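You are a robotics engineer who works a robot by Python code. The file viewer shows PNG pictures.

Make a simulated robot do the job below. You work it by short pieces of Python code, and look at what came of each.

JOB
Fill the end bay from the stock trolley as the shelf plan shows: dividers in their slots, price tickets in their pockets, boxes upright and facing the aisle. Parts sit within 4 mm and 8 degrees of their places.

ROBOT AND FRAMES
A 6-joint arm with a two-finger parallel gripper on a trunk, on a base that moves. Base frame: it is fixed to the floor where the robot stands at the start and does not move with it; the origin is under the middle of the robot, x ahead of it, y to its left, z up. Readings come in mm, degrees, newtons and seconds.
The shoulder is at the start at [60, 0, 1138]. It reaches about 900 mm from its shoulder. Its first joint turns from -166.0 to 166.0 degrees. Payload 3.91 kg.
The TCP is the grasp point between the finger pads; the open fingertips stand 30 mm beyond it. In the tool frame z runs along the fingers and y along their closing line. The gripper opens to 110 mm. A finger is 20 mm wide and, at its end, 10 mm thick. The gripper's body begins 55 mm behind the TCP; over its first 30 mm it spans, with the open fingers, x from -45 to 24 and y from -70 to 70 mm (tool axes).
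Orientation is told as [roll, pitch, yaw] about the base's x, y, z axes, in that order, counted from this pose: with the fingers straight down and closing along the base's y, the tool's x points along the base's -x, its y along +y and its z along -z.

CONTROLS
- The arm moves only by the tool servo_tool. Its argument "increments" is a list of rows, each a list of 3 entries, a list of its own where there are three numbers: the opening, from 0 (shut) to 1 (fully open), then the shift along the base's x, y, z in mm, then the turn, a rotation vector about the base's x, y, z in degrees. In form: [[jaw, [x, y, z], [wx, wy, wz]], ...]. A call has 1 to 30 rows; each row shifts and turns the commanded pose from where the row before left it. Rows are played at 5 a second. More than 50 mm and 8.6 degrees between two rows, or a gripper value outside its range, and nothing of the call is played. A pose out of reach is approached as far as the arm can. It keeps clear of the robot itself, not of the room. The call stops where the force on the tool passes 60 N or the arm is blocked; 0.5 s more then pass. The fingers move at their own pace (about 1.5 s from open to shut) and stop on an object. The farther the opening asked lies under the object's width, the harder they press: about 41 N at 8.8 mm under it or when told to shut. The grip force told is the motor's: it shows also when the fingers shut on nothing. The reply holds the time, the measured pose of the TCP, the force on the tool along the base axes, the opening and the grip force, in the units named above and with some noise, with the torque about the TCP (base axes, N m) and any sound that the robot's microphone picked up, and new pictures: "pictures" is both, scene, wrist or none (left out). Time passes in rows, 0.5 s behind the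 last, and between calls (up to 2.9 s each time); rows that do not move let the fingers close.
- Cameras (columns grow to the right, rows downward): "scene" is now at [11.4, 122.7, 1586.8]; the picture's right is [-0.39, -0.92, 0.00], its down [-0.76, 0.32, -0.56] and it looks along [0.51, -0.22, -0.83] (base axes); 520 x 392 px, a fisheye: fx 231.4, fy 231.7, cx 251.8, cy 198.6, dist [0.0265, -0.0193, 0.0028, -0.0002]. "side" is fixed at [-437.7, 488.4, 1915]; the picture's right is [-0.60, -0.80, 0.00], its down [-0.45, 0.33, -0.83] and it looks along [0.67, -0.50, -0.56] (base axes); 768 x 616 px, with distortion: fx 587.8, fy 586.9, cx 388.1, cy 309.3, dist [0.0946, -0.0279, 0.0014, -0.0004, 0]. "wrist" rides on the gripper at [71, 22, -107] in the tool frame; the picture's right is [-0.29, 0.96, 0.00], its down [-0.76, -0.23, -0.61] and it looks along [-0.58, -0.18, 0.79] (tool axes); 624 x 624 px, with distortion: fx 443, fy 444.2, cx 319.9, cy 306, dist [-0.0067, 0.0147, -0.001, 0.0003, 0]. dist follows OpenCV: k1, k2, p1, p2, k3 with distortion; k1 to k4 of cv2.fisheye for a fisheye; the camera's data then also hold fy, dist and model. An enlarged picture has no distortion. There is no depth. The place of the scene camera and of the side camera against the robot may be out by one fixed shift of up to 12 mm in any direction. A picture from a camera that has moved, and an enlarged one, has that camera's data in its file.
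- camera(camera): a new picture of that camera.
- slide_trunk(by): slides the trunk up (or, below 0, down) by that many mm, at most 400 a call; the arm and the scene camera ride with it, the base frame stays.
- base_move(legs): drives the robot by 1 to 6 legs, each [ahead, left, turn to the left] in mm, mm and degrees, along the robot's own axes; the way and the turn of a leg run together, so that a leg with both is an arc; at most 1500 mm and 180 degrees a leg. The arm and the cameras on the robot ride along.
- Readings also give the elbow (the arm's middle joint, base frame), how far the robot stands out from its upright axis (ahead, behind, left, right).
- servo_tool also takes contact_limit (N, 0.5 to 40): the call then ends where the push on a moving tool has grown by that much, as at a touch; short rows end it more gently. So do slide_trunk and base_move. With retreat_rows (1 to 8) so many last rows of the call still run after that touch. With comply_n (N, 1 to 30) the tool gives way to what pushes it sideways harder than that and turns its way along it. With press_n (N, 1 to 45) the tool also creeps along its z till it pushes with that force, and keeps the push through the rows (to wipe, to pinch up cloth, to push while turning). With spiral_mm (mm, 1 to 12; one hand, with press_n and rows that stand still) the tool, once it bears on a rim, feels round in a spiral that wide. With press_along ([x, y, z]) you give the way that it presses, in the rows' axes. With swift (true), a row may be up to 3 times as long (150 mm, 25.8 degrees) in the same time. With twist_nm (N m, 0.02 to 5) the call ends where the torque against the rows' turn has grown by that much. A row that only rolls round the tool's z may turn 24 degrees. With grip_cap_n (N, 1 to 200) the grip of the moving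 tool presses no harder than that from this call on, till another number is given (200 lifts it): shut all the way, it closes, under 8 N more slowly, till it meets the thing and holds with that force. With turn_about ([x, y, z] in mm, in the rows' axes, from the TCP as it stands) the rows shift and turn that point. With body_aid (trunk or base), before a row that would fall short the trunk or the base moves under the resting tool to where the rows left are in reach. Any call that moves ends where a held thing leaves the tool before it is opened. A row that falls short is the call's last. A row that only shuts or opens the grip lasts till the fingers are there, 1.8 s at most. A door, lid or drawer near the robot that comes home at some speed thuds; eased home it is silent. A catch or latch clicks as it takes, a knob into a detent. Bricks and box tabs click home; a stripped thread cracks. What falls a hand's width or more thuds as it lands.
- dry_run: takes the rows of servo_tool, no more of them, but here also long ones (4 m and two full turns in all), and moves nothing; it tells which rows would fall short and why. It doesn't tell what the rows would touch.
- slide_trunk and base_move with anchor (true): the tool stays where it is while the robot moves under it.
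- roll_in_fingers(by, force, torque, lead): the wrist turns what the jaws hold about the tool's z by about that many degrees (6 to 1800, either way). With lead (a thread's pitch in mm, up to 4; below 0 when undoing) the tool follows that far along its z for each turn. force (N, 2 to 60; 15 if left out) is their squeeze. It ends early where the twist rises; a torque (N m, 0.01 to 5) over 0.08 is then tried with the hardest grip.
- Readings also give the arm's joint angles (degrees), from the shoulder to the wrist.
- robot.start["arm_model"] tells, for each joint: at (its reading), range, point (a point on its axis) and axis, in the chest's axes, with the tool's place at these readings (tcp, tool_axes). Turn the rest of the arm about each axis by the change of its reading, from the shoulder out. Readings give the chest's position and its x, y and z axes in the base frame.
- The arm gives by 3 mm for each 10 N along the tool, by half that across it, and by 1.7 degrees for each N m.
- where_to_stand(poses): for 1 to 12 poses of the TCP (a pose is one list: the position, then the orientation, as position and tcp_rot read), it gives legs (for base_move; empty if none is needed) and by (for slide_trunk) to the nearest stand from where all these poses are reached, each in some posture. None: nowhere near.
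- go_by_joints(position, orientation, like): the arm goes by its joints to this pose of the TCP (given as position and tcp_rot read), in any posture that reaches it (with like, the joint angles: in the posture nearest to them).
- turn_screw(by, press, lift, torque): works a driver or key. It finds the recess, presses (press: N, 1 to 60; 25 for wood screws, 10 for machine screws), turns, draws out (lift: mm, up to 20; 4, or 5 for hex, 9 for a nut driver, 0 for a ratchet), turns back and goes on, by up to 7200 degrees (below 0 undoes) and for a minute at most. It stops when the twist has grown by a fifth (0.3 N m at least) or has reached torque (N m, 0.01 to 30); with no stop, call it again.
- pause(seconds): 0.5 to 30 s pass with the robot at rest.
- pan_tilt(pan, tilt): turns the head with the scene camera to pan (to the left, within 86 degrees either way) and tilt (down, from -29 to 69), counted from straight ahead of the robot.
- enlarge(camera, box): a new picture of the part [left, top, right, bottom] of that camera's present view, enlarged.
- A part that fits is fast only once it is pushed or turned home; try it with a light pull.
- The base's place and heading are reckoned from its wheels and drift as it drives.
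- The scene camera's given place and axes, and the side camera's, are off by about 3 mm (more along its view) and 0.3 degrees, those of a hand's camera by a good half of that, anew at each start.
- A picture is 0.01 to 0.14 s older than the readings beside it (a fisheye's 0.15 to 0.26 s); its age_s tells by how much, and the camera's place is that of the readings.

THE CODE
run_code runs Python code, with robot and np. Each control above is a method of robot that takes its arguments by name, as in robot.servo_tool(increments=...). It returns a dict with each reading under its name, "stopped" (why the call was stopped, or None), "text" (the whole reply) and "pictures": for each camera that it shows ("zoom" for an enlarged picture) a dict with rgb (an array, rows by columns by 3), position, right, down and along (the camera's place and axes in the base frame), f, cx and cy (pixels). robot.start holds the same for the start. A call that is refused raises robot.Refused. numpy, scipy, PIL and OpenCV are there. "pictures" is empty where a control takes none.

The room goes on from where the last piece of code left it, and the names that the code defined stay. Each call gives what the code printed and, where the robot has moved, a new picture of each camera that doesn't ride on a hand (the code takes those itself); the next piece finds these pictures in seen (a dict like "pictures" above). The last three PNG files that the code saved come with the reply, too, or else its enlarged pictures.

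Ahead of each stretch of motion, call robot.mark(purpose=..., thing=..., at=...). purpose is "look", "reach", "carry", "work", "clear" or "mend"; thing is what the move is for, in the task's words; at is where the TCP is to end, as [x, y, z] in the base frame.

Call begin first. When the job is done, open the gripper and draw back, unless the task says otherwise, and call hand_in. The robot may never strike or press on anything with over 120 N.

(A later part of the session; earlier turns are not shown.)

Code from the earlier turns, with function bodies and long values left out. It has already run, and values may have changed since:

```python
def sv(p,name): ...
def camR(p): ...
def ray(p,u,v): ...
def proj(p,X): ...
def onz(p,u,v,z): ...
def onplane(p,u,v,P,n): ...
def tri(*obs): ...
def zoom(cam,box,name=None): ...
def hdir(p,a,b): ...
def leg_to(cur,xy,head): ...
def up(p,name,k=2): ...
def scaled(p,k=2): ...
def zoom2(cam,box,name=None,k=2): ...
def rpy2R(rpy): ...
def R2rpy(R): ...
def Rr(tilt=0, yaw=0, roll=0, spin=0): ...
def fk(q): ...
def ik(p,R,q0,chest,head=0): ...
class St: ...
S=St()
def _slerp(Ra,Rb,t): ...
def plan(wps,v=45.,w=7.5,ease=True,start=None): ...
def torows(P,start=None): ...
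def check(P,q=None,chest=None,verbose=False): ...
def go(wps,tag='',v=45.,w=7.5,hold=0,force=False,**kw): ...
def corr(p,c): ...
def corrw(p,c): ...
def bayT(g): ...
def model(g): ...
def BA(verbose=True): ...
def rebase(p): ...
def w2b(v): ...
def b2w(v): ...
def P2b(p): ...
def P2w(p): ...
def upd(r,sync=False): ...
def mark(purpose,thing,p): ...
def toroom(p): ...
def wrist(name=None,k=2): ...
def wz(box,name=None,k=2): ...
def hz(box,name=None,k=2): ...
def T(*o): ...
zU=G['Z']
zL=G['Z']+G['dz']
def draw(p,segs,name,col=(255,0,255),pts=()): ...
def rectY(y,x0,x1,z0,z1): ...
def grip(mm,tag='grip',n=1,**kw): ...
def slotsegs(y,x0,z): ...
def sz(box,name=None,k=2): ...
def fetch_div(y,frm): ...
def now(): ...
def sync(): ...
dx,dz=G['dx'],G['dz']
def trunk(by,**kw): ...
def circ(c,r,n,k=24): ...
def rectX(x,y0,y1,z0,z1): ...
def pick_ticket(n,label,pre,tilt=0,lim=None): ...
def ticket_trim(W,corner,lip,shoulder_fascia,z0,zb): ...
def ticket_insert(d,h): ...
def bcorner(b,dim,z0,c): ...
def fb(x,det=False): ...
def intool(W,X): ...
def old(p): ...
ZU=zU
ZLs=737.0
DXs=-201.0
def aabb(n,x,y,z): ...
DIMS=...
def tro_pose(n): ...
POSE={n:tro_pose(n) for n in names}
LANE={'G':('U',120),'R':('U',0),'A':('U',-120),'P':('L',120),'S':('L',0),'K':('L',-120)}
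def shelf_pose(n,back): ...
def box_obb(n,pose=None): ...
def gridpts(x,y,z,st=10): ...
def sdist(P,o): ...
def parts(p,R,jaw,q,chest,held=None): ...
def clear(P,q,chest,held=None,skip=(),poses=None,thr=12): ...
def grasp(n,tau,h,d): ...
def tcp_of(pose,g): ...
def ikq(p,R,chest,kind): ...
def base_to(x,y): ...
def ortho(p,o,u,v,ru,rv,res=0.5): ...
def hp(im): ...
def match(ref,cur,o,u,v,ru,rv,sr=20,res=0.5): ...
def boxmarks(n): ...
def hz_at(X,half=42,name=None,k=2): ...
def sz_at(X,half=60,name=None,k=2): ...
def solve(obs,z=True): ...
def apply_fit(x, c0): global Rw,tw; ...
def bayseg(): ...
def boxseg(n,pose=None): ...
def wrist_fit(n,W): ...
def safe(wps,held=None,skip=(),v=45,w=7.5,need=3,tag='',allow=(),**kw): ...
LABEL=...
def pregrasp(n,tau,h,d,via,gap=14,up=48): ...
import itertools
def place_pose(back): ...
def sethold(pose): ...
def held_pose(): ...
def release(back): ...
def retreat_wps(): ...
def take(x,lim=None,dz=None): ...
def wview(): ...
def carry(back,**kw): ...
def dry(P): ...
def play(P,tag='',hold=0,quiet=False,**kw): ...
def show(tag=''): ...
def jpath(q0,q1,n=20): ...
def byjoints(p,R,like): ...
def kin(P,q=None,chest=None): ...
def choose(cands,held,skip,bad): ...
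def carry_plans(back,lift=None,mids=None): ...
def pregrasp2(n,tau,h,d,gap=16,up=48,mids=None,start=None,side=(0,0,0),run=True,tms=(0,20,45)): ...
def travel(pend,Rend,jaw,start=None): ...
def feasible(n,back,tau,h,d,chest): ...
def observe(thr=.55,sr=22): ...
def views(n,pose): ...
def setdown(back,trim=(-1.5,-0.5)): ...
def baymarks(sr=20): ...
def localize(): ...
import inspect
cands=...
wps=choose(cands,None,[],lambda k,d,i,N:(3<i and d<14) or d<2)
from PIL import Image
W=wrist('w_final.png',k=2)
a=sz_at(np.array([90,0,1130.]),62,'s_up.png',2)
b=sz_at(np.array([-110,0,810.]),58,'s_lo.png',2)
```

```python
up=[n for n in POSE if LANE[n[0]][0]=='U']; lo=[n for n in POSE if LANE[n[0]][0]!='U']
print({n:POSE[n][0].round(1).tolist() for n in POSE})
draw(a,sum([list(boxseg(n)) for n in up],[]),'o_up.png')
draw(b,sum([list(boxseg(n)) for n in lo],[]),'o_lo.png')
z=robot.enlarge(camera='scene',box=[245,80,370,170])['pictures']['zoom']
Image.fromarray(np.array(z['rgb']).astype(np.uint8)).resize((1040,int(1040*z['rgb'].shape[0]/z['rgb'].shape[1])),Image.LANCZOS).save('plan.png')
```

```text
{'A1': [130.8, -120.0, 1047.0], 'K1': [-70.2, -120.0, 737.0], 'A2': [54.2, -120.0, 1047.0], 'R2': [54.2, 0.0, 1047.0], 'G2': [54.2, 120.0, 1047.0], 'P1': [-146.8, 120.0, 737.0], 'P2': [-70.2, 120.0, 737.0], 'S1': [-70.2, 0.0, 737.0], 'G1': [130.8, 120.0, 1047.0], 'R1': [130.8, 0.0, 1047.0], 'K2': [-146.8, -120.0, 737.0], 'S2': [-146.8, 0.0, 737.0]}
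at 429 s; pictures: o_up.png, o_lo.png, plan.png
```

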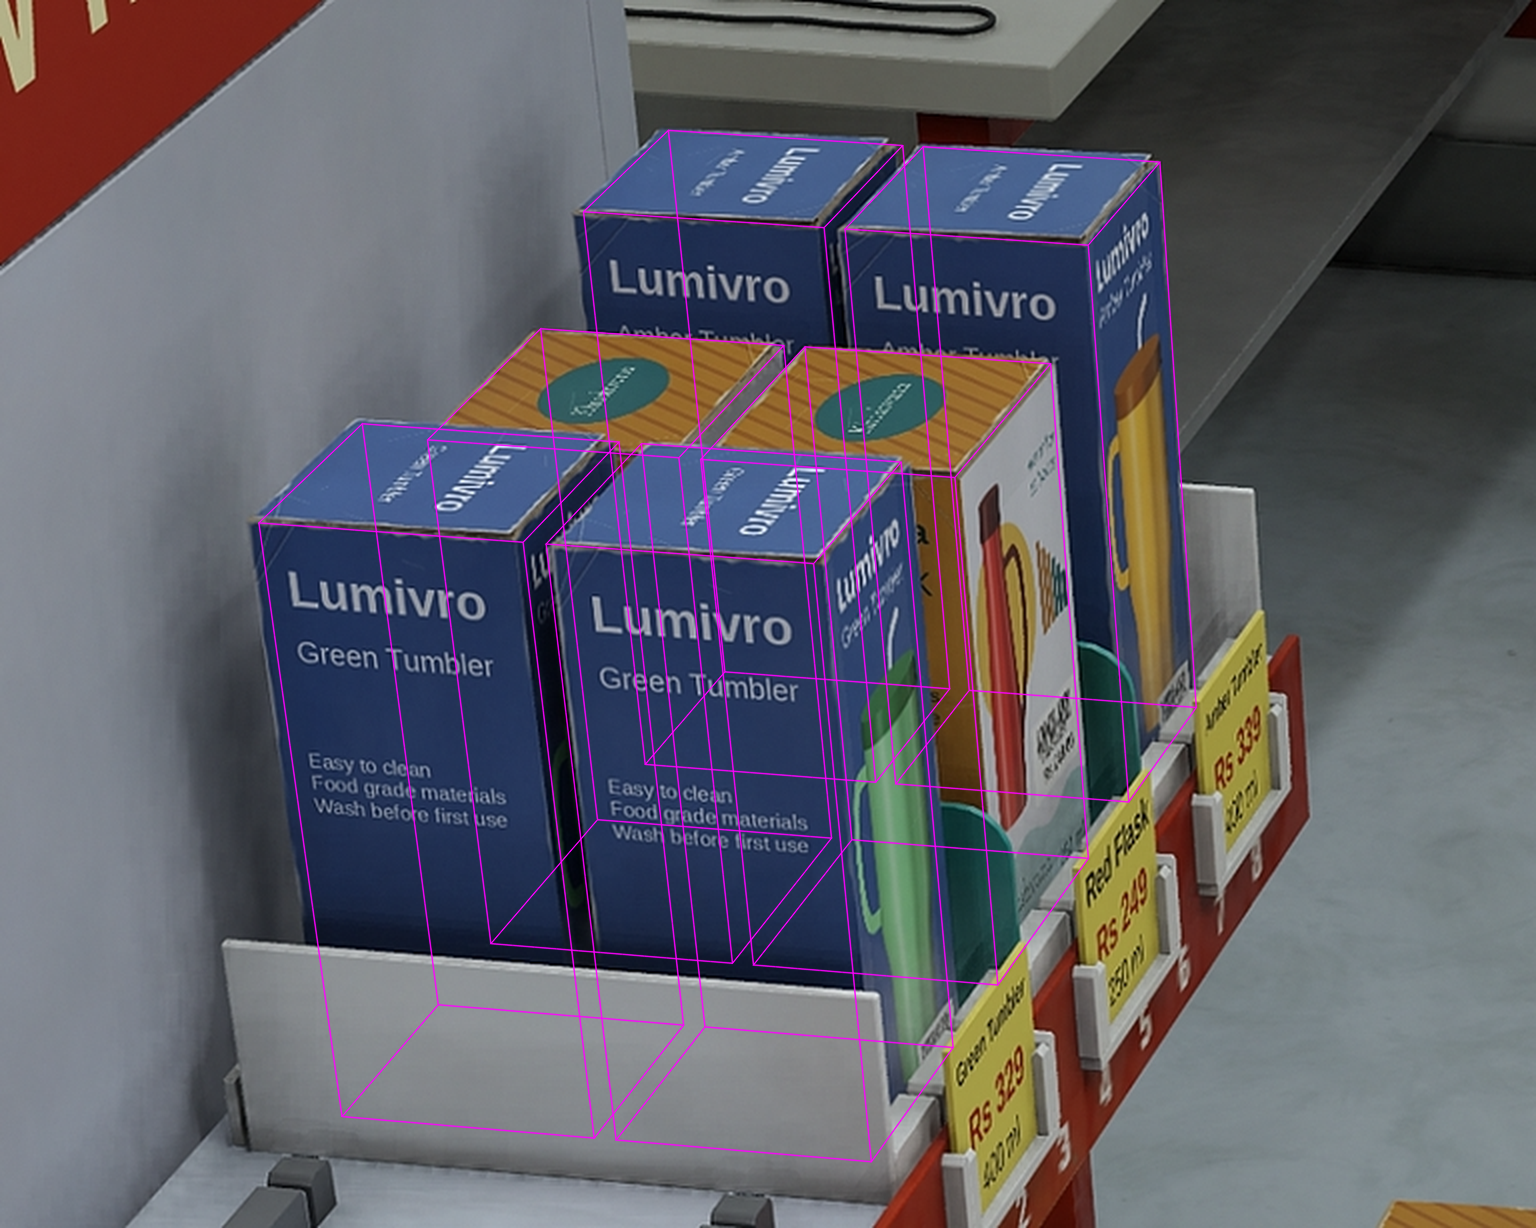

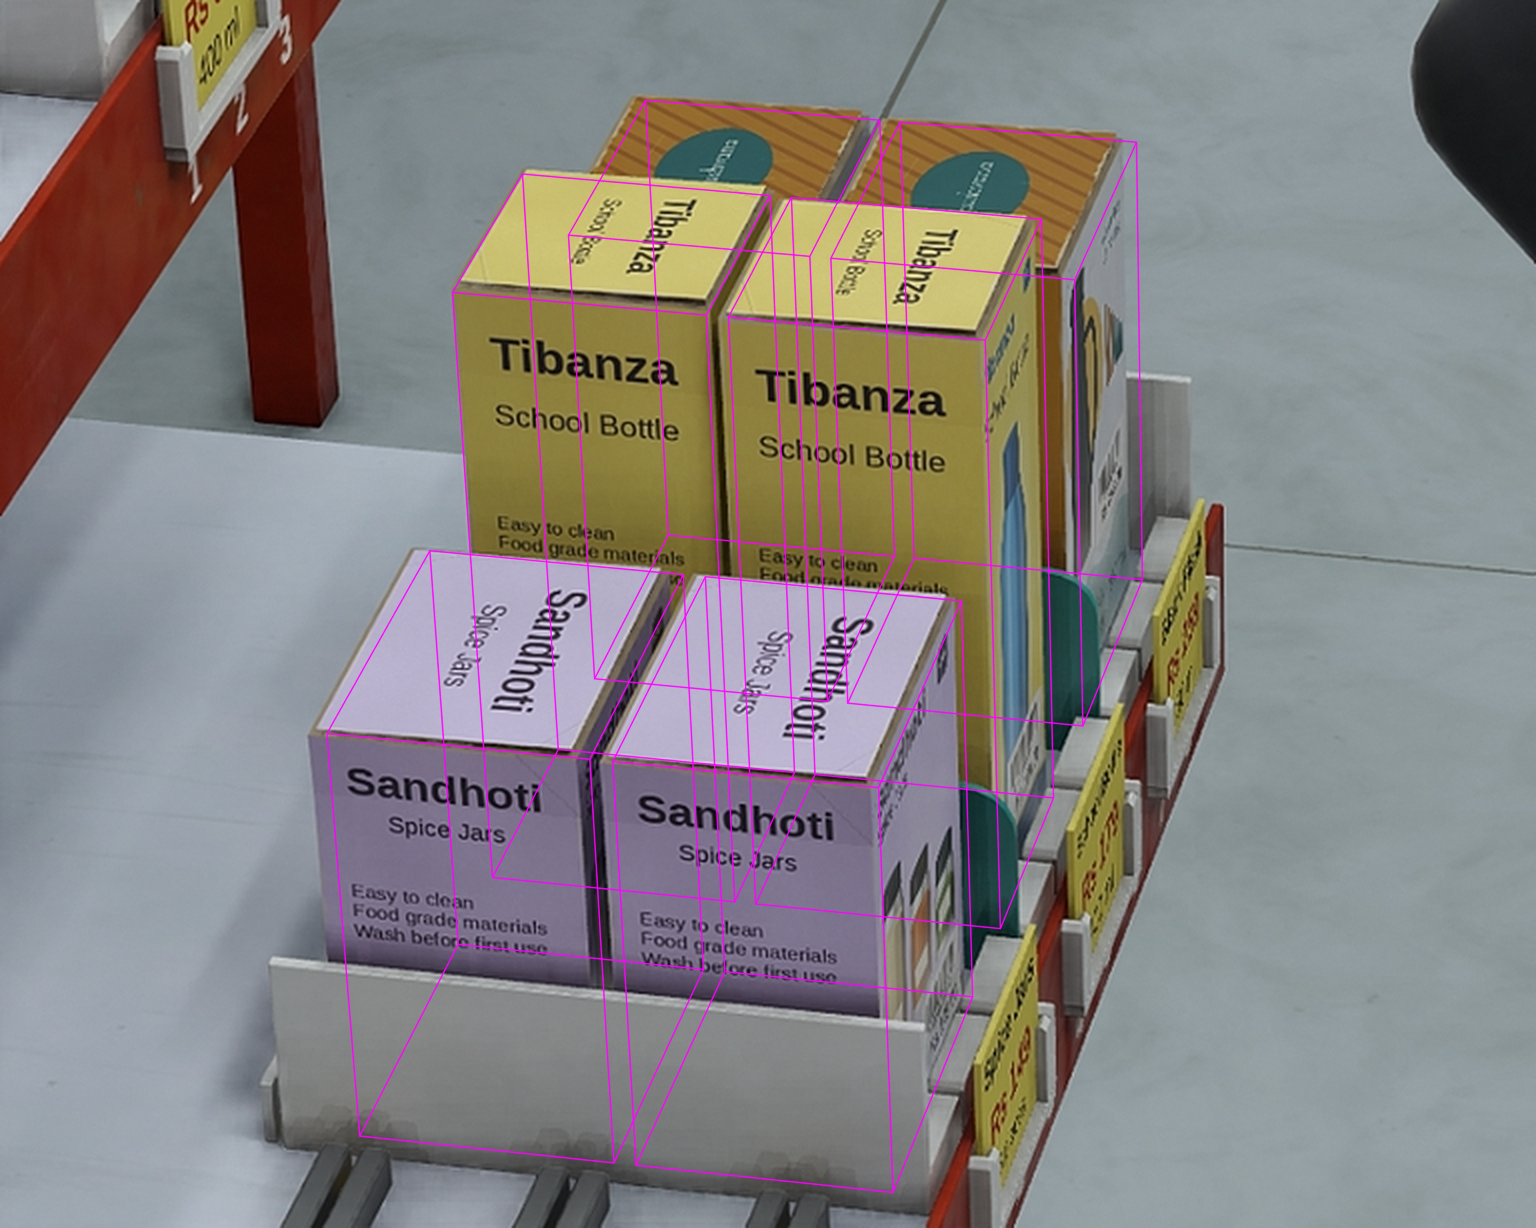

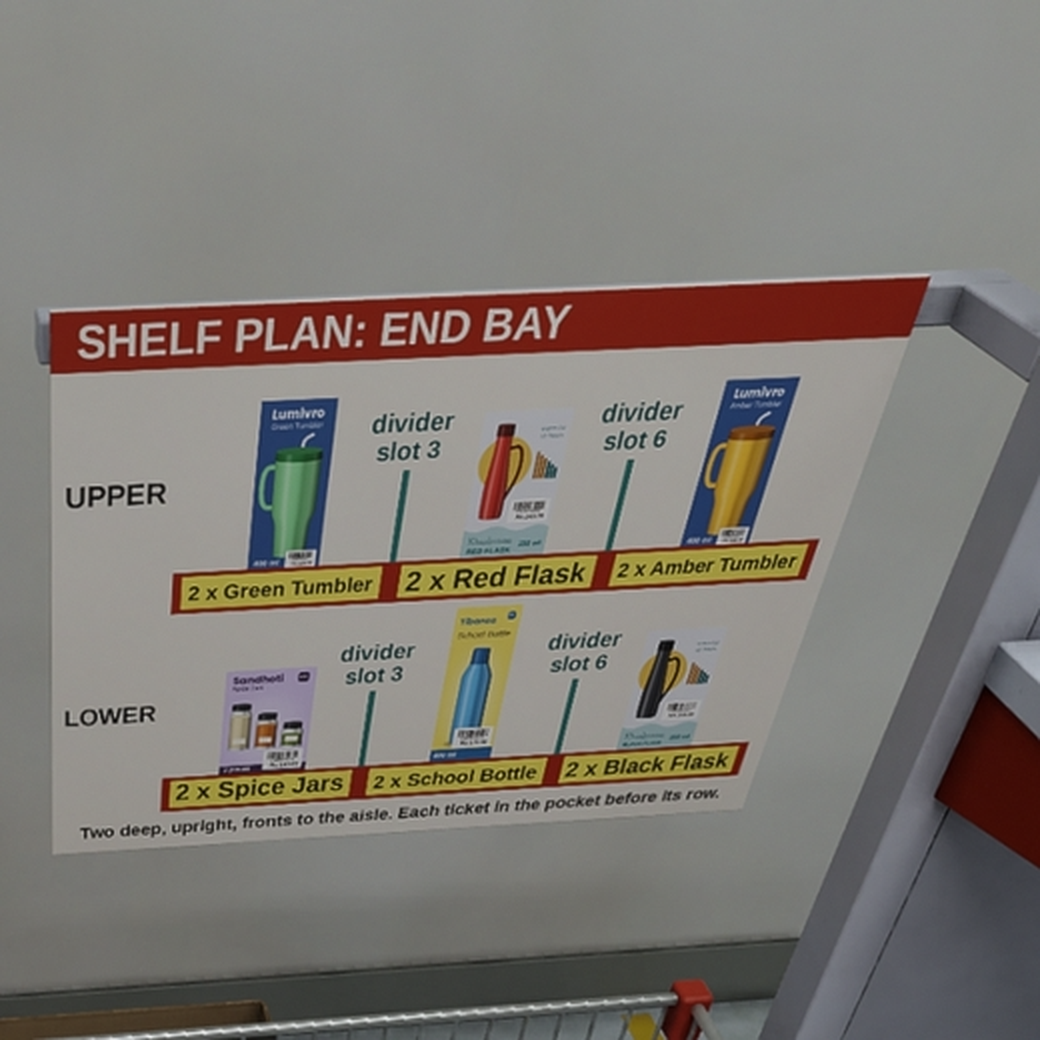

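```python
print(DIMS)
draw(b,list(bayseg()),'o_lo2.png')
draw(a,list(bayseg()),'o_up2.png')
draw(W,list(bayseg())+sum([list(boxseg(n)) for n in lo],[]),'o_w.png')
```

```text
{'A': (71.3, 166, 70.5), 'G': (71.3, 166, 70.5), 'K': (87, 146.5, 70.5), 'R': (87, 146.5, 70.5), 'P': (97.3, 126.3, 70.5), 'S': (71.2, 186.3, 70.5)}
at 429 s; pictures: o_lo2.png, o_up2.png, o_w.png
```

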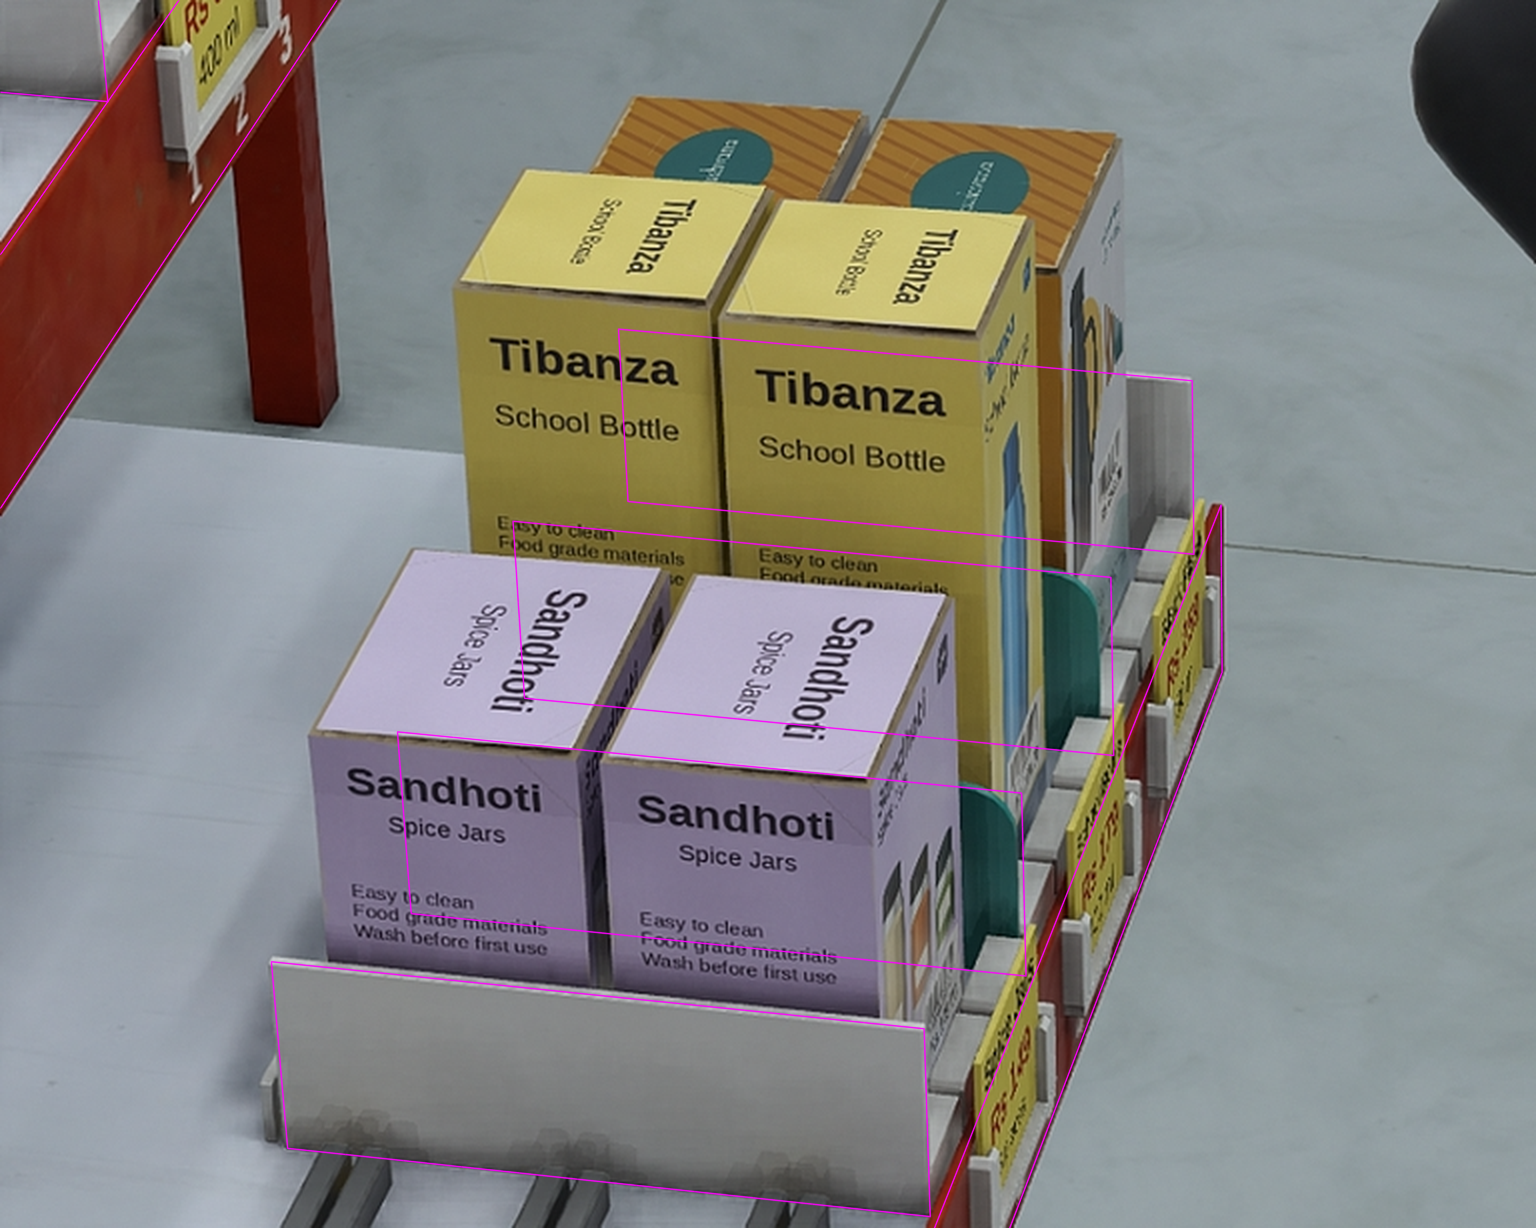

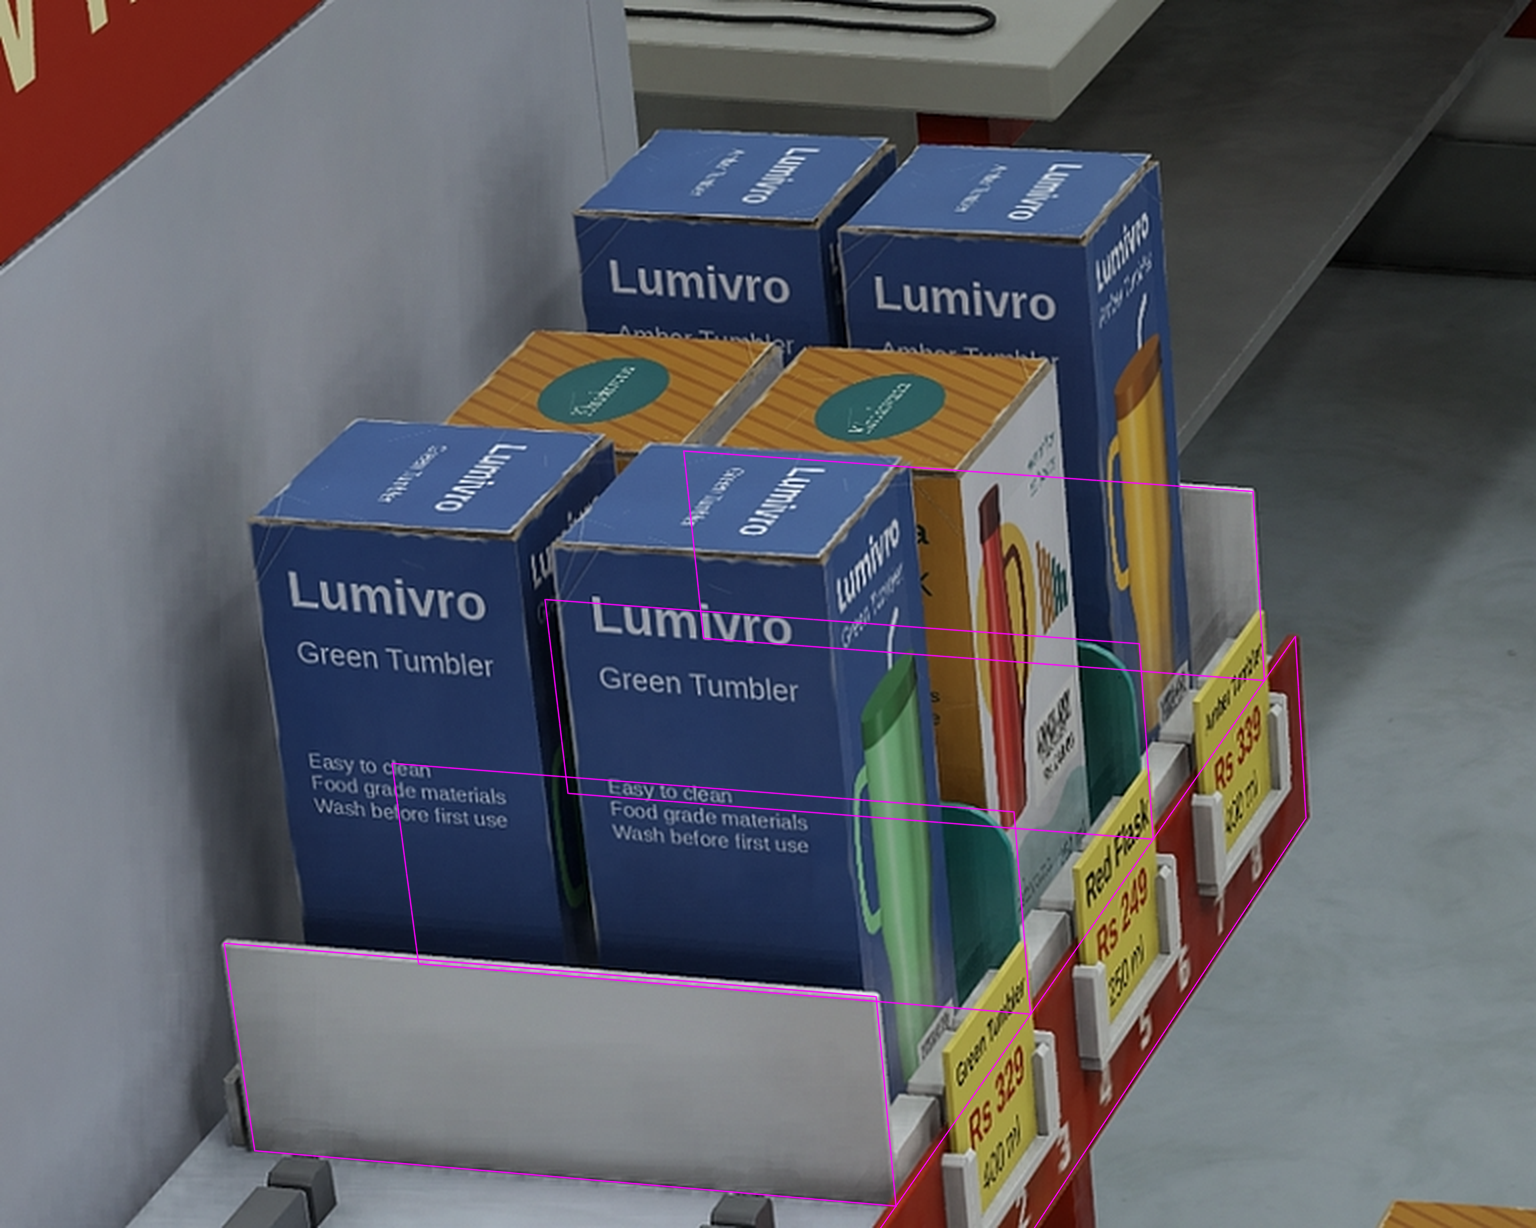

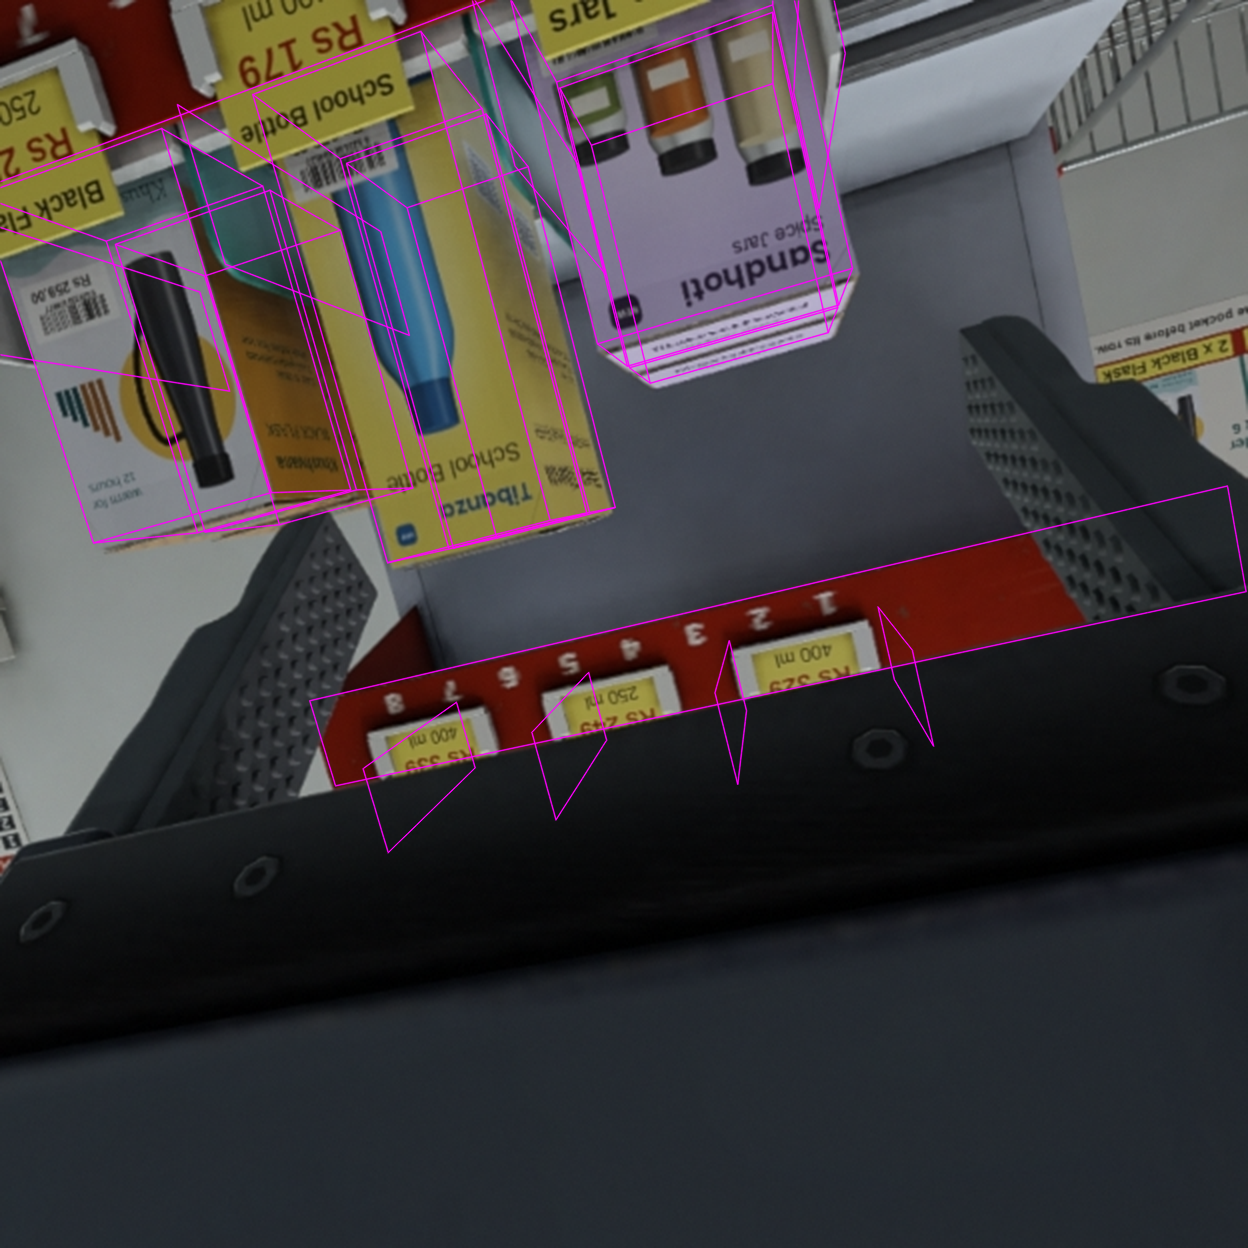

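```python
print(dx,DXs,zL,ZLs,zU,ZU)
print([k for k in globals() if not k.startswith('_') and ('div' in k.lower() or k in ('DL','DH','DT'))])
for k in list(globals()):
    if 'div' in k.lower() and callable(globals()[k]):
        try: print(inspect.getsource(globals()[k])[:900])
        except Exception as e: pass
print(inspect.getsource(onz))
def ony(p,uv,y):
    d=p['along']+p['right']*(uv[0]-p['cx'])/p['f']+p['down']*(uv[1]-p['cy'])/p['f']
    return p['position']+d*(y-p['position'][1])/d[1]
for nm,p,uv,y,ox,oz in [('L3 front',b,(1018,880),60,dx,zL),('L6 front',b,(1099,660),-60,dx,zL),('L3 top',b,(965,783),60,dx,zL),('L6 top',b,(1048,568),-60,dx,zL),('U3 front',a,(1016,900),60,0,zU),('U6 front',a,(1138,730),-60,0,zU),('U3 top',a,(948,802),60,0,zU),('U6 top',a,(1083,643),-60,0,zU)]:
    X=ony(p,uv,y); print(nm,(X-[ox,0,oz]).round(1))
for n,p,uv,ox in [('P2',b,(310,736),dx),('P1',b,(603,761),dx),('S1',b,(453,289),dx),('S2',b,(720,319),dx),('G1',a,(249,522),0),('G2',a,(554,545),0),('A1',a,(574,213),0),('A2',a,(838,232),0)]:
    X=ony(p,uv,POSE[n][0][1]+DIMS[n[0]][0]/2); print(n,'centre x in tray',round(X[0]-ox-35.25,1),'top',round(X[2]-(zU if ox==0 else zL)-DIMS[n[0]][1],1))
for n,p,uv,ox in [('K1',b,(633,98),dx),('K2',b,(886,120),dx),('R1',a,(535,332),0),('R2',a,(803,349),0)]:
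    X=ony(p,uv,POSE[n][0][1]-DIMS[n[0]][0]/2); print(n,'centre x in tray',round(X[0]-ox-35.25,1),'top',round(X[2]-(zU if ox==0 else zL)-DIMS[n[0]][1],1))
```

```text
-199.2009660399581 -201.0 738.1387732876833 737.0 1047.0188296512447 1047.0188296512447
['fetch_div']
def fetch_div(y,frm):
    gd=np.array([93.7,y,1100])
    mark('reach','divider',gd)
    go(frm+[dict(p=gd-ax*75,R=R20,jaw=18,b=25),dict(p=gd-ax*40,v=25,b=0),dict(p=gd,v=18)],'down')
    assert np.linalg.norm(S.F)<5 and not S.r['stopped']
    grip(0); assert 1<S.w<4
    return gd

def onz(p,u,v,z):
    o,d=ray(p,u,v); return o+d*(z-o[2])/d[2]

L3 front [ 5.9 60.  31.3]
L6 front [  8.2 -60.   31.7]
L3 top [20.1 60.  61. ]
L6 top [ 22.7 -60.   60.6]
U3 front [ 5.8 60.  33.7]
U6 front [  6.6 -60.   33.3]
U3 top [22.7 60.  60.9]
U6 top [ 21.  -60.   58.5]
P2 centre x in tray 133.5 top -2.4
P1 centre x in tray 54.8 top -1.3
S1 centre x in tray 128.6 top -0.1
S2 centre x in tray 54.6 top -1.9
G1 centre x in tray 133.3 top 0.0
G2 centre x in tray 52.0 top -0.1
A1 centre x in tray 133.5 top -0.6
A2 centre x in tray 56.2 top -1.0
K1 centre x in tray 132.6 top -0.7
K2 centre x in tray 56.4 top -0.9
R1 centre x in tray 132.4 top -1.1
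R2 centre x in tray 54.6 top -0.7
at 429 s; pictures: none, as the robot has not moved
```

Request:
hand_in()

```text
Handed in.
```

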